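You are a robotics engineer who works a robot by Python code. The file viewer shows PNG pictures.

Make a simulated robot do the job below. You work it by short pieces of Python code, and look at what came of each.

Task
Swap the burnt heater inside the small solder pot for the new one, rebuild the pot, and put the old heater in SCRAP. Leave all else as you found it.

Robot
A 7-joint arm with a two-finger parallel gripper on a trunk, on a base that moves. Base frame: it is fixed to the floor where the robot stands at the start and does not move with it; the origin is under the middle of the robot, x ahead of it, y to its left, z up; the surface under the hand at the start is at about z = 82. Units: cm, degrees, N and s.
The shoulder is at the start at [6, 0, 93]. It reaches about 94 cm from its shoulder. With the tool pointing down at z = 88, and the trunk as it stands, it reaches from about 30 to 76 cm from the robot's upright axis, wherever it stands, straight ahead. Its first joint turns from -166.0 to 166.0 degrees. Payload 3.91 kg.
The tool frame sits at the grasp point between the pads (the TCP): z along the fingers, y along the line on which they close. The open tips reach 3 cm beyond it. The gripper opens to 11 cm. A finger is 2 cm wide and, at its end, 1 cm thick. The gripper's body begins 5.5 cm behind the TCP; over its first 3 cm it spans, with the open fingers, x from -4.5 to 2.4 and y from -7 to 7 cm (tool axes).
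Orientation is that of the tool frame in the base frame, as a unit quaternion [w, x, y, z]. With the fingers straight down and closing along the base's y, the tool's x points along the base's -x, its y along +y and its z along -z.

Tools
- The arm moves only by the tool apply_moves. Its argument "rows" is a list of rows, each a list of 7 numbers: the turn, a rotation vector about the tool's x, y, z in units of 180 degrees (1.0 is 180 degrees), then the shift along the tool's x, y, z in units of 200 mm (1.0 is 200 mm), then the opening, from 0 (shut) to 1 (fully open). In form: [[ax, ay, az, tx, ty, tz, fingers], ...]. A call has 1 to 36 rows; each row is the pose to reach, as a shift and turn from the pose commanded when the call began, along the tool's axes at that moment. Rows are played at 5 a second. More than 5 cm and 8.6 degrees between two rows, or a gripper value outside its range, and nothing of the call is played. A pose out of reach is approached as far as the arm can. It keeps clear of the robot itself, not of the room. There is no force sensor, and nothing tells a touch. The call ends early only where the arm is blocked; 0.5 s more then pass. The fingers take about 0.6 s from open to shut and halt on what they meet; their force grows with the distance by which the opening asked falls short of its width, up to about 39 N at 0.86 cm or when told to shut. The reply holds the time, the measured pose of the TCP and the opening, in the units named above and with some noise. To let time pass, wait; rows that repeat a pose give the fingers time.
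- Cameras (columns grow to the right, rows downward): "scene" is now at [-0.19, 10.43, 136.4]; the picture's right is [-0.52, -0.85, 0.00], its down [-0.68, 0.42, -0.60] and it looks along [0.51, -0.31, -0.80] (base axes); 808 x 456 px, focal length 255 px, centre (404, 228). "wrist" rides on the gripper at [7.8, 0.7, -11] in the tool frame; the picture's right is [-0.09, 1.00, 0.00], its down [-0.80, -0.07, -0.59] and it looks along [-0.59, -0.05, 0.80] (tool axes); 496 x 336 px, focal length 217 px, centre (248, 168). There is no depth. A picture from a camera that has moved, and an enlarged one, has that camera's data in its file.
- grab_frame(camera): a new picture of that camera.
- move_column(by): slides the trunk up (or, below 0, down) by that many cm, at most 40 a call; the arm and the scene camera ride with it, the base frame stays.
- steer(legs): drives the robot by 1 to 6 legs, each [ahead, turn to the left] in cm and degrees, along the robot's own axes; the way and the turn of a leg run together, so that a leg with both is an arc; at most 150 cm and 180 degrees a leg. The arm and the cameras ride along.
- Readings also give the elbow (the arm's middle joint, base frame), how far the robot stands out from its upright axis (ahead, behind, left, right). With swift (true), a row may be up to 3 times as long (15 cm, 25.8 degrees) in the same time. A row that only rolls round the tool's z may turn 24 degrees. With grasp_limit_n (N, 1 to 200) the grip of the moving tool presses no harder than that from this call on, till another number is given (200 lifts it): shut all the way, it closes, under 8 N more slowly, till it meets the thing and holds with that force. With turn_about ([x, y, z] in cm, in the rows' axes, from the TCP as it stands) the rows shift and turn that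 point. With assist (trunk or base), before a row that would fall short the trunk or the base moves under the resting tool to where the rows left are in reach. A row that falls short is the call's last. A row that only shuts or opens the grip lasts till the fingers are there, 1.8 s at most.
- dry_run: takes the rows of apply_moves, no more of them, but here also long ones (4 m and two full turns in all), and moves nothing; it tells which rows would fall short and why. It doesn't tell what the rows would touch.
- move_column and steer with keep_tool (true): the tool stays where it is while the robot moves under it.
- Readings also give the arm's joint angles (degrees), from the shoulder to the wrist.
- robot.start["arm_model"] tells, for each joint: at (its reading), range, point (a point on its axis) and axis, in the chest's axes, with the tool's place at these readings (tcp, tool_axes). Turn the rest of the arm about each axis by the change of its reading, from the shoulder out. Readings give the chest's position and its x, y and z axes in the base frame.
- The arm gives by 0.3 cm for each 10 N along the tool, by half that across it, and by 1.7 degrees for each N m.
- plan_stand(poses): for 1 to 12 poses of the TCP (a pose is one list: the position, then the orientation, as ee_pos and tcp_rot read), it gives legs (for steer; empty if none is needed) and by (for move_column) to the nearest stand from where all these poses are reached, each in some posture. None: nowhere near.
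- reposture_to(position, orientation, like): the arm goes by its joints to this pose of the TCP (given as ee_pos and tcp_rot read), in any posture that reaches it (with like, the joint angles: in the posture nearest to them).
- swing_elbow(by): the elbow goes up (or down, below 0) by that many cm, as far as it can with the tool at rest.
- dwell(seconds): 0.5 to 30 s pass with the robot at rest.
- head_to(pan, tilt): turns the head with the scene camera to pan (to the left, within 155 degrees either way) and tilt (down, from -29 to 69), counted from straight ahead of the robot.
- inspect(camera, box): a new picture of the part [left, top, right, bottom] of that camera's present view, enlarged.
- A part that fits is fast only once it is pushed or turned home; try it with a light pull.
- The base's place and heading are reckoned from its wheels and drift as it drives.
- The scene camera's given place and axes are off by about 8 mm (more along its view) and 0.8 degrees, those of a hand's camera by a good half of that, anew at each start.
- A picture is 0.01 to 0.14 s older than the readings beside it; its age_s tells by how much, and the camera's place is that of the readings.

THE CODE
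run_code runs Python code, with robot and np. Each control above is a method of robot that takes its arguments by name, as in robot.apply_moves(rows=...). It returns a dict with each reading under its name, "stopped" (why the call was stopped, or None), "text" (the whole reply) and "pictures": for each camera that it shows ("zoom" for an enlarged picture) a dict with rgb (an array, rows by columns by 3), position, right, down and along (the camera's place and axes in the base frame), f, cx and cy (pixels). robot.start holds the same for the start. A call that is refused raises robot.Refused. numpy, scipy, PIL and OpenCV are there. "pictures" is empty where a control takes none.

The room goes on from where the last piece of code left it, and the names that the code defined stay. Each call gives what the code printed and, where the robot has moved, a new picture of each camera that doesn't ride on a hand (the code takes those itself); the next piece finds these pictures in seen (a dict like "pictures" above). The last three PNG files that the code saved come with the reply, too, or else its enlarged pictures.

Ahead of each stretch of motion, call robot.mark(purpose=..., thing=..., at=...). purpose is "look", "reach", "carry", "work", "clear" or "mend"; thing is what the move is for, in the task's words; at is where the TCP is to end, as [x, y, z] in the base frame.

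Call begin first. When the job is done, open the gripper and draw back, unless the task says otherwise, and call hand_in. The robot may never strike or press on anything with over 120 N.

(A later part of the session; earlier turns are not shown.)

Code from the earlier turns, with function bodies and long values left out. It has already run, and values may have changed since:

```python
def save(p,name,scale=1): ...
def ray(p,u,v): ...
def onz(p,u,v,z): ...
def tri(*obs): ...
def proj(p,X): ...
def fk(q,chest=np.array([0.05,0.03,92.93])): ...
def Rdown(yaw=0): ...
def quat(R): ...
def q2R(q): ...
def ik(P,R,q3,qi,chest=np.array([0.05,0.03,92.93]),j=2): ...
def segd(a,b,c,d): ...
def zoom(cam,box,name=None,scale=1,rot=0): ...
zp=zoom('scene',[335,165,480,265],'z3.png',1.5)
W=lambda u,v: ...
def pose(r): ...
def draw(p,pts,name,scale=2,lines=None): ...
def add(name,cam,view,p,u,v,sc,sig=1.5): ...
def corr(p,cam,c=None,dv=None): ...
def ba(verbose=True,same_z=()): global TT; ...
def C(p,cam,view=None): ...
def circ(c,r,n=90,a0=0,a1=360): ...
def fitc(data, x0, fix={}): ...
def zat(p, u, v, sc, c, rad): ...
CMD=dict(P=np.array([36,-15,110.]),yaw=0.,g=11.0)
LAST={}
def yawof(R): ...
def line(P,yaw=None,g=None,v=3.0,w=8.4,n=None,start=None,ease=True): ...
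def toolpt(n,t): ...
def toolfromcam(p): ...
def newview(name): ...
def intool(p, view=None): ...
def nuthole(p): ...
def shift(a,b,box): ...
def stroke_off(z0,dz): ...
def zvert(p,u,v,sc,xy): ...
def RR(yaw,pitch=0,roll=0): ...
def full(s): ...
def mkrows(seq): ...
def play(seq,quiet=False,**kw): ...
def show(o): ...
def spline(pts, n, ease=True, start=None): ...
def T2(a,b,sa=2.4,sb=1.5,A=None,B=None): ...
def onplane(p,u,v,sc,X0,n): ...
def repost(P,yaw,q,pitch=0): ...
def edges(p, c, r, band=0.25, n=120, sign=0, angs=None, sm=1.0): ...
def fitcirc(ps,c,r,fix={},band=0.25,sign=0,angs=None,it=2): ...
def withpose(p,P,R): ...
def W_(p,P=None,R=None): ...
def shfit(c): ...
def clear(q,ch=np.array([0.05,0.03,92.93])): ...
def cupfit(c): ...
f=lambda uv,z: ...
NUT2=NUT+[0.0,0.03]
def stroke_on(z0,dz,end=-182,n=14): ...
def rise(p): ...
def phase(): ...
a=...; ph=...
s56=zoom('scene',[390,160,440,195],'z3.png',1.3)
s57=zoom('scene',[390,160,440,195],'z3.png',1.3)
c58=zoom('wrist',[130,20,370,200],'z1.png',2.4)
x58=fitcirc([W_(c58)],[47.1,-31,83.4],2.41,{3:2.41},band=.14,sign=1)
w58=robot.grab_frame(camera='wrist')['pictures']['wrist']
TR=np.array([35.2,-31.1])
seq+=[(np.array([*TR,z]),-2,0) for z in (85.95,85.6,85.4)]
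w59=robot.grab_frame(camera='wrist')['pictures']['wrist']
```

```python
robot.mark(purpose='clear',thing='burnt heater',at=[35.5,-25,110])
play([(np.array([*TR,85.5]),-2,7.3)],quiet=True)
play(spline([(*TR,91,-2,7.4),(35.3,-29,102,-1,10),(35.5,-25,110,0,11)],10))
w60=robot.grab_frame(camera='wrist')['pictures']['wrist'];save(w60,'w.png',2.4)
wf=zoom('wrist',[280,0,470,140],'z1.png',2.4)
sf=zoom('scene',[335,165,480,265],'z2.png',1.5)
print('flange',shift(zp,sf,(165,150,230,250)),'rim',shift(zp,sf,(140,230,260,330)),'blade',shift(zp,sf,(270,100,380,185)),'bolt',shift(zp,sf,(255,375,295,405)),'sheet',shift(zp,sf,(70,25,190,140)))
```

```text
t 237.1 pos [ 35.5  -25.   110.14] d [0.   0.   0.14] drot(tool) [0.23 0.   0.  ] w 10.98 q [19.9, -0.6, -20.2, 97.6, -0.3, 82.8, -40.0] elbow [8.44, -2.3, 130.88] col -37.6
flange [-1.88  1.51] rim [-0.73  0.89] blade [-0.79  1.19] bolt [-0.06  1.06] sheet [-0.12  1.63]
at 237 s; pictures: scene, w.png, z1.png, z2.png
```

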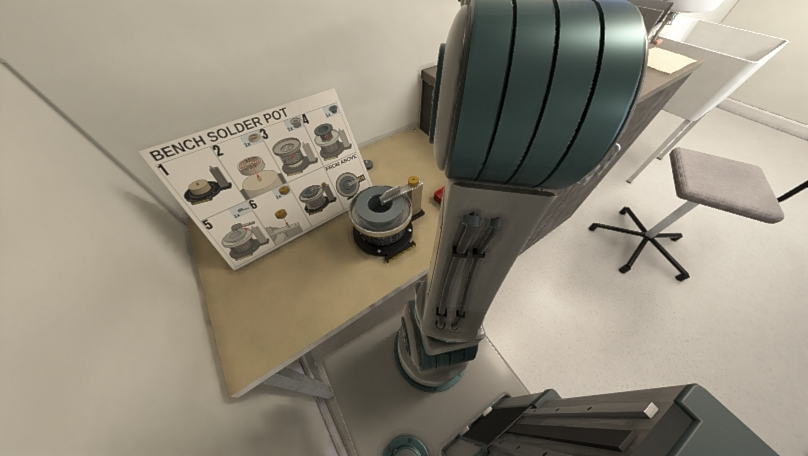

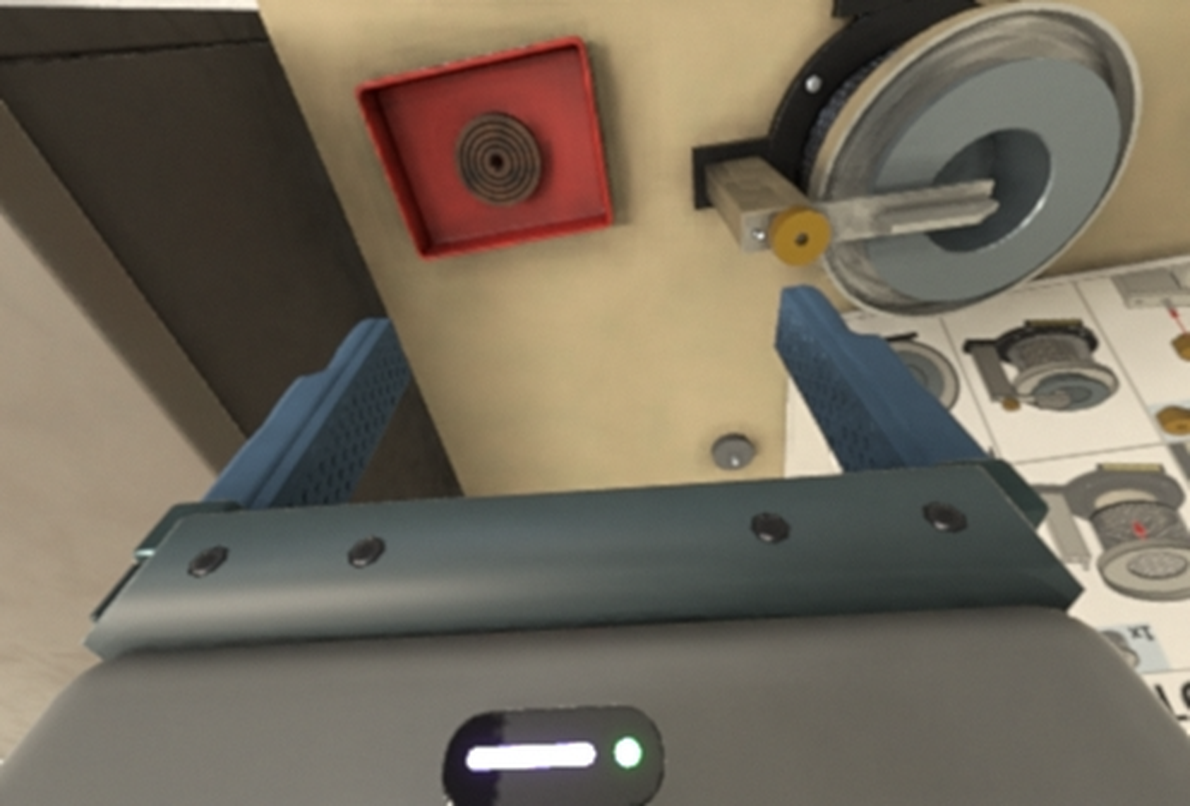

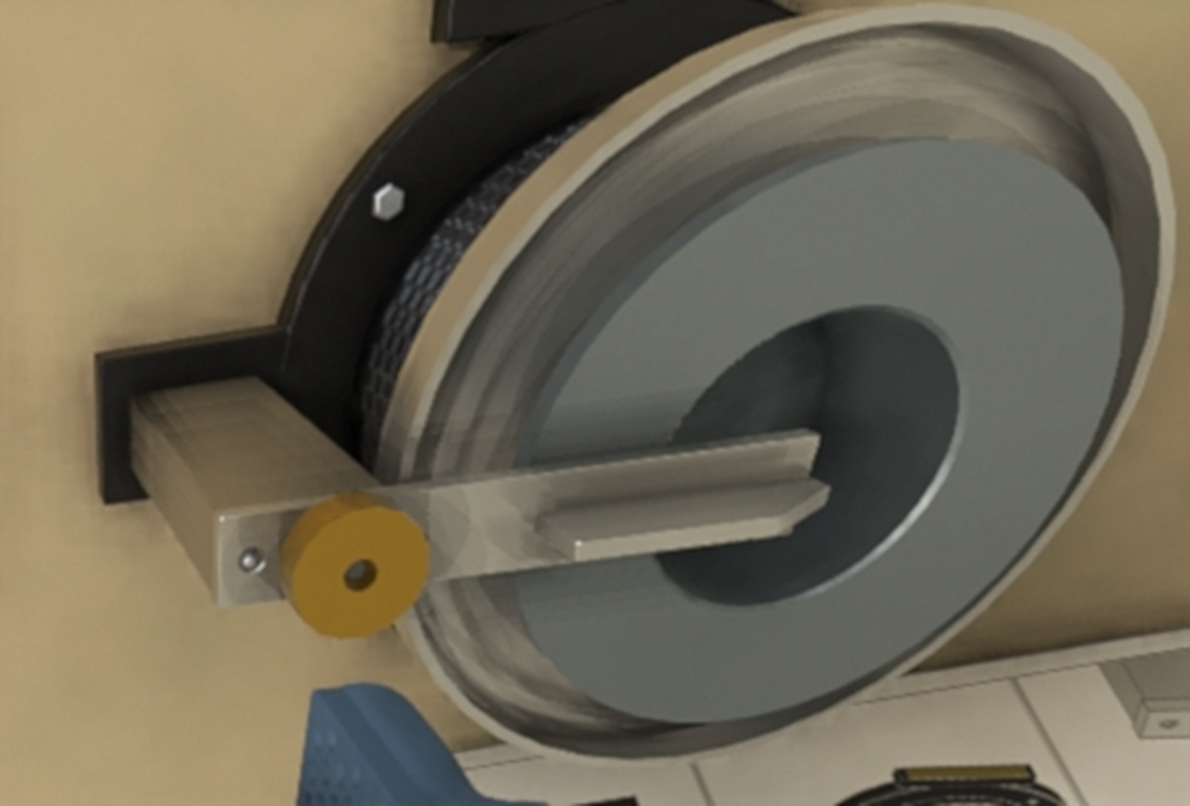

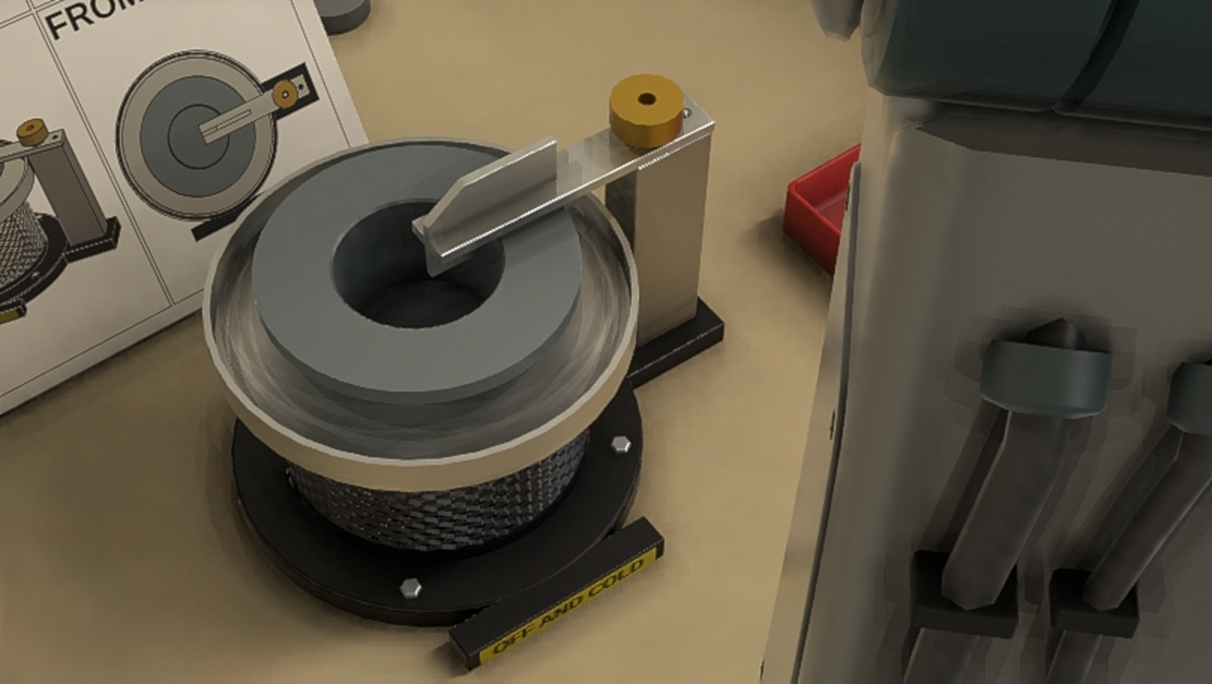

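Request:
hand_in()

```text
Handed in.
```

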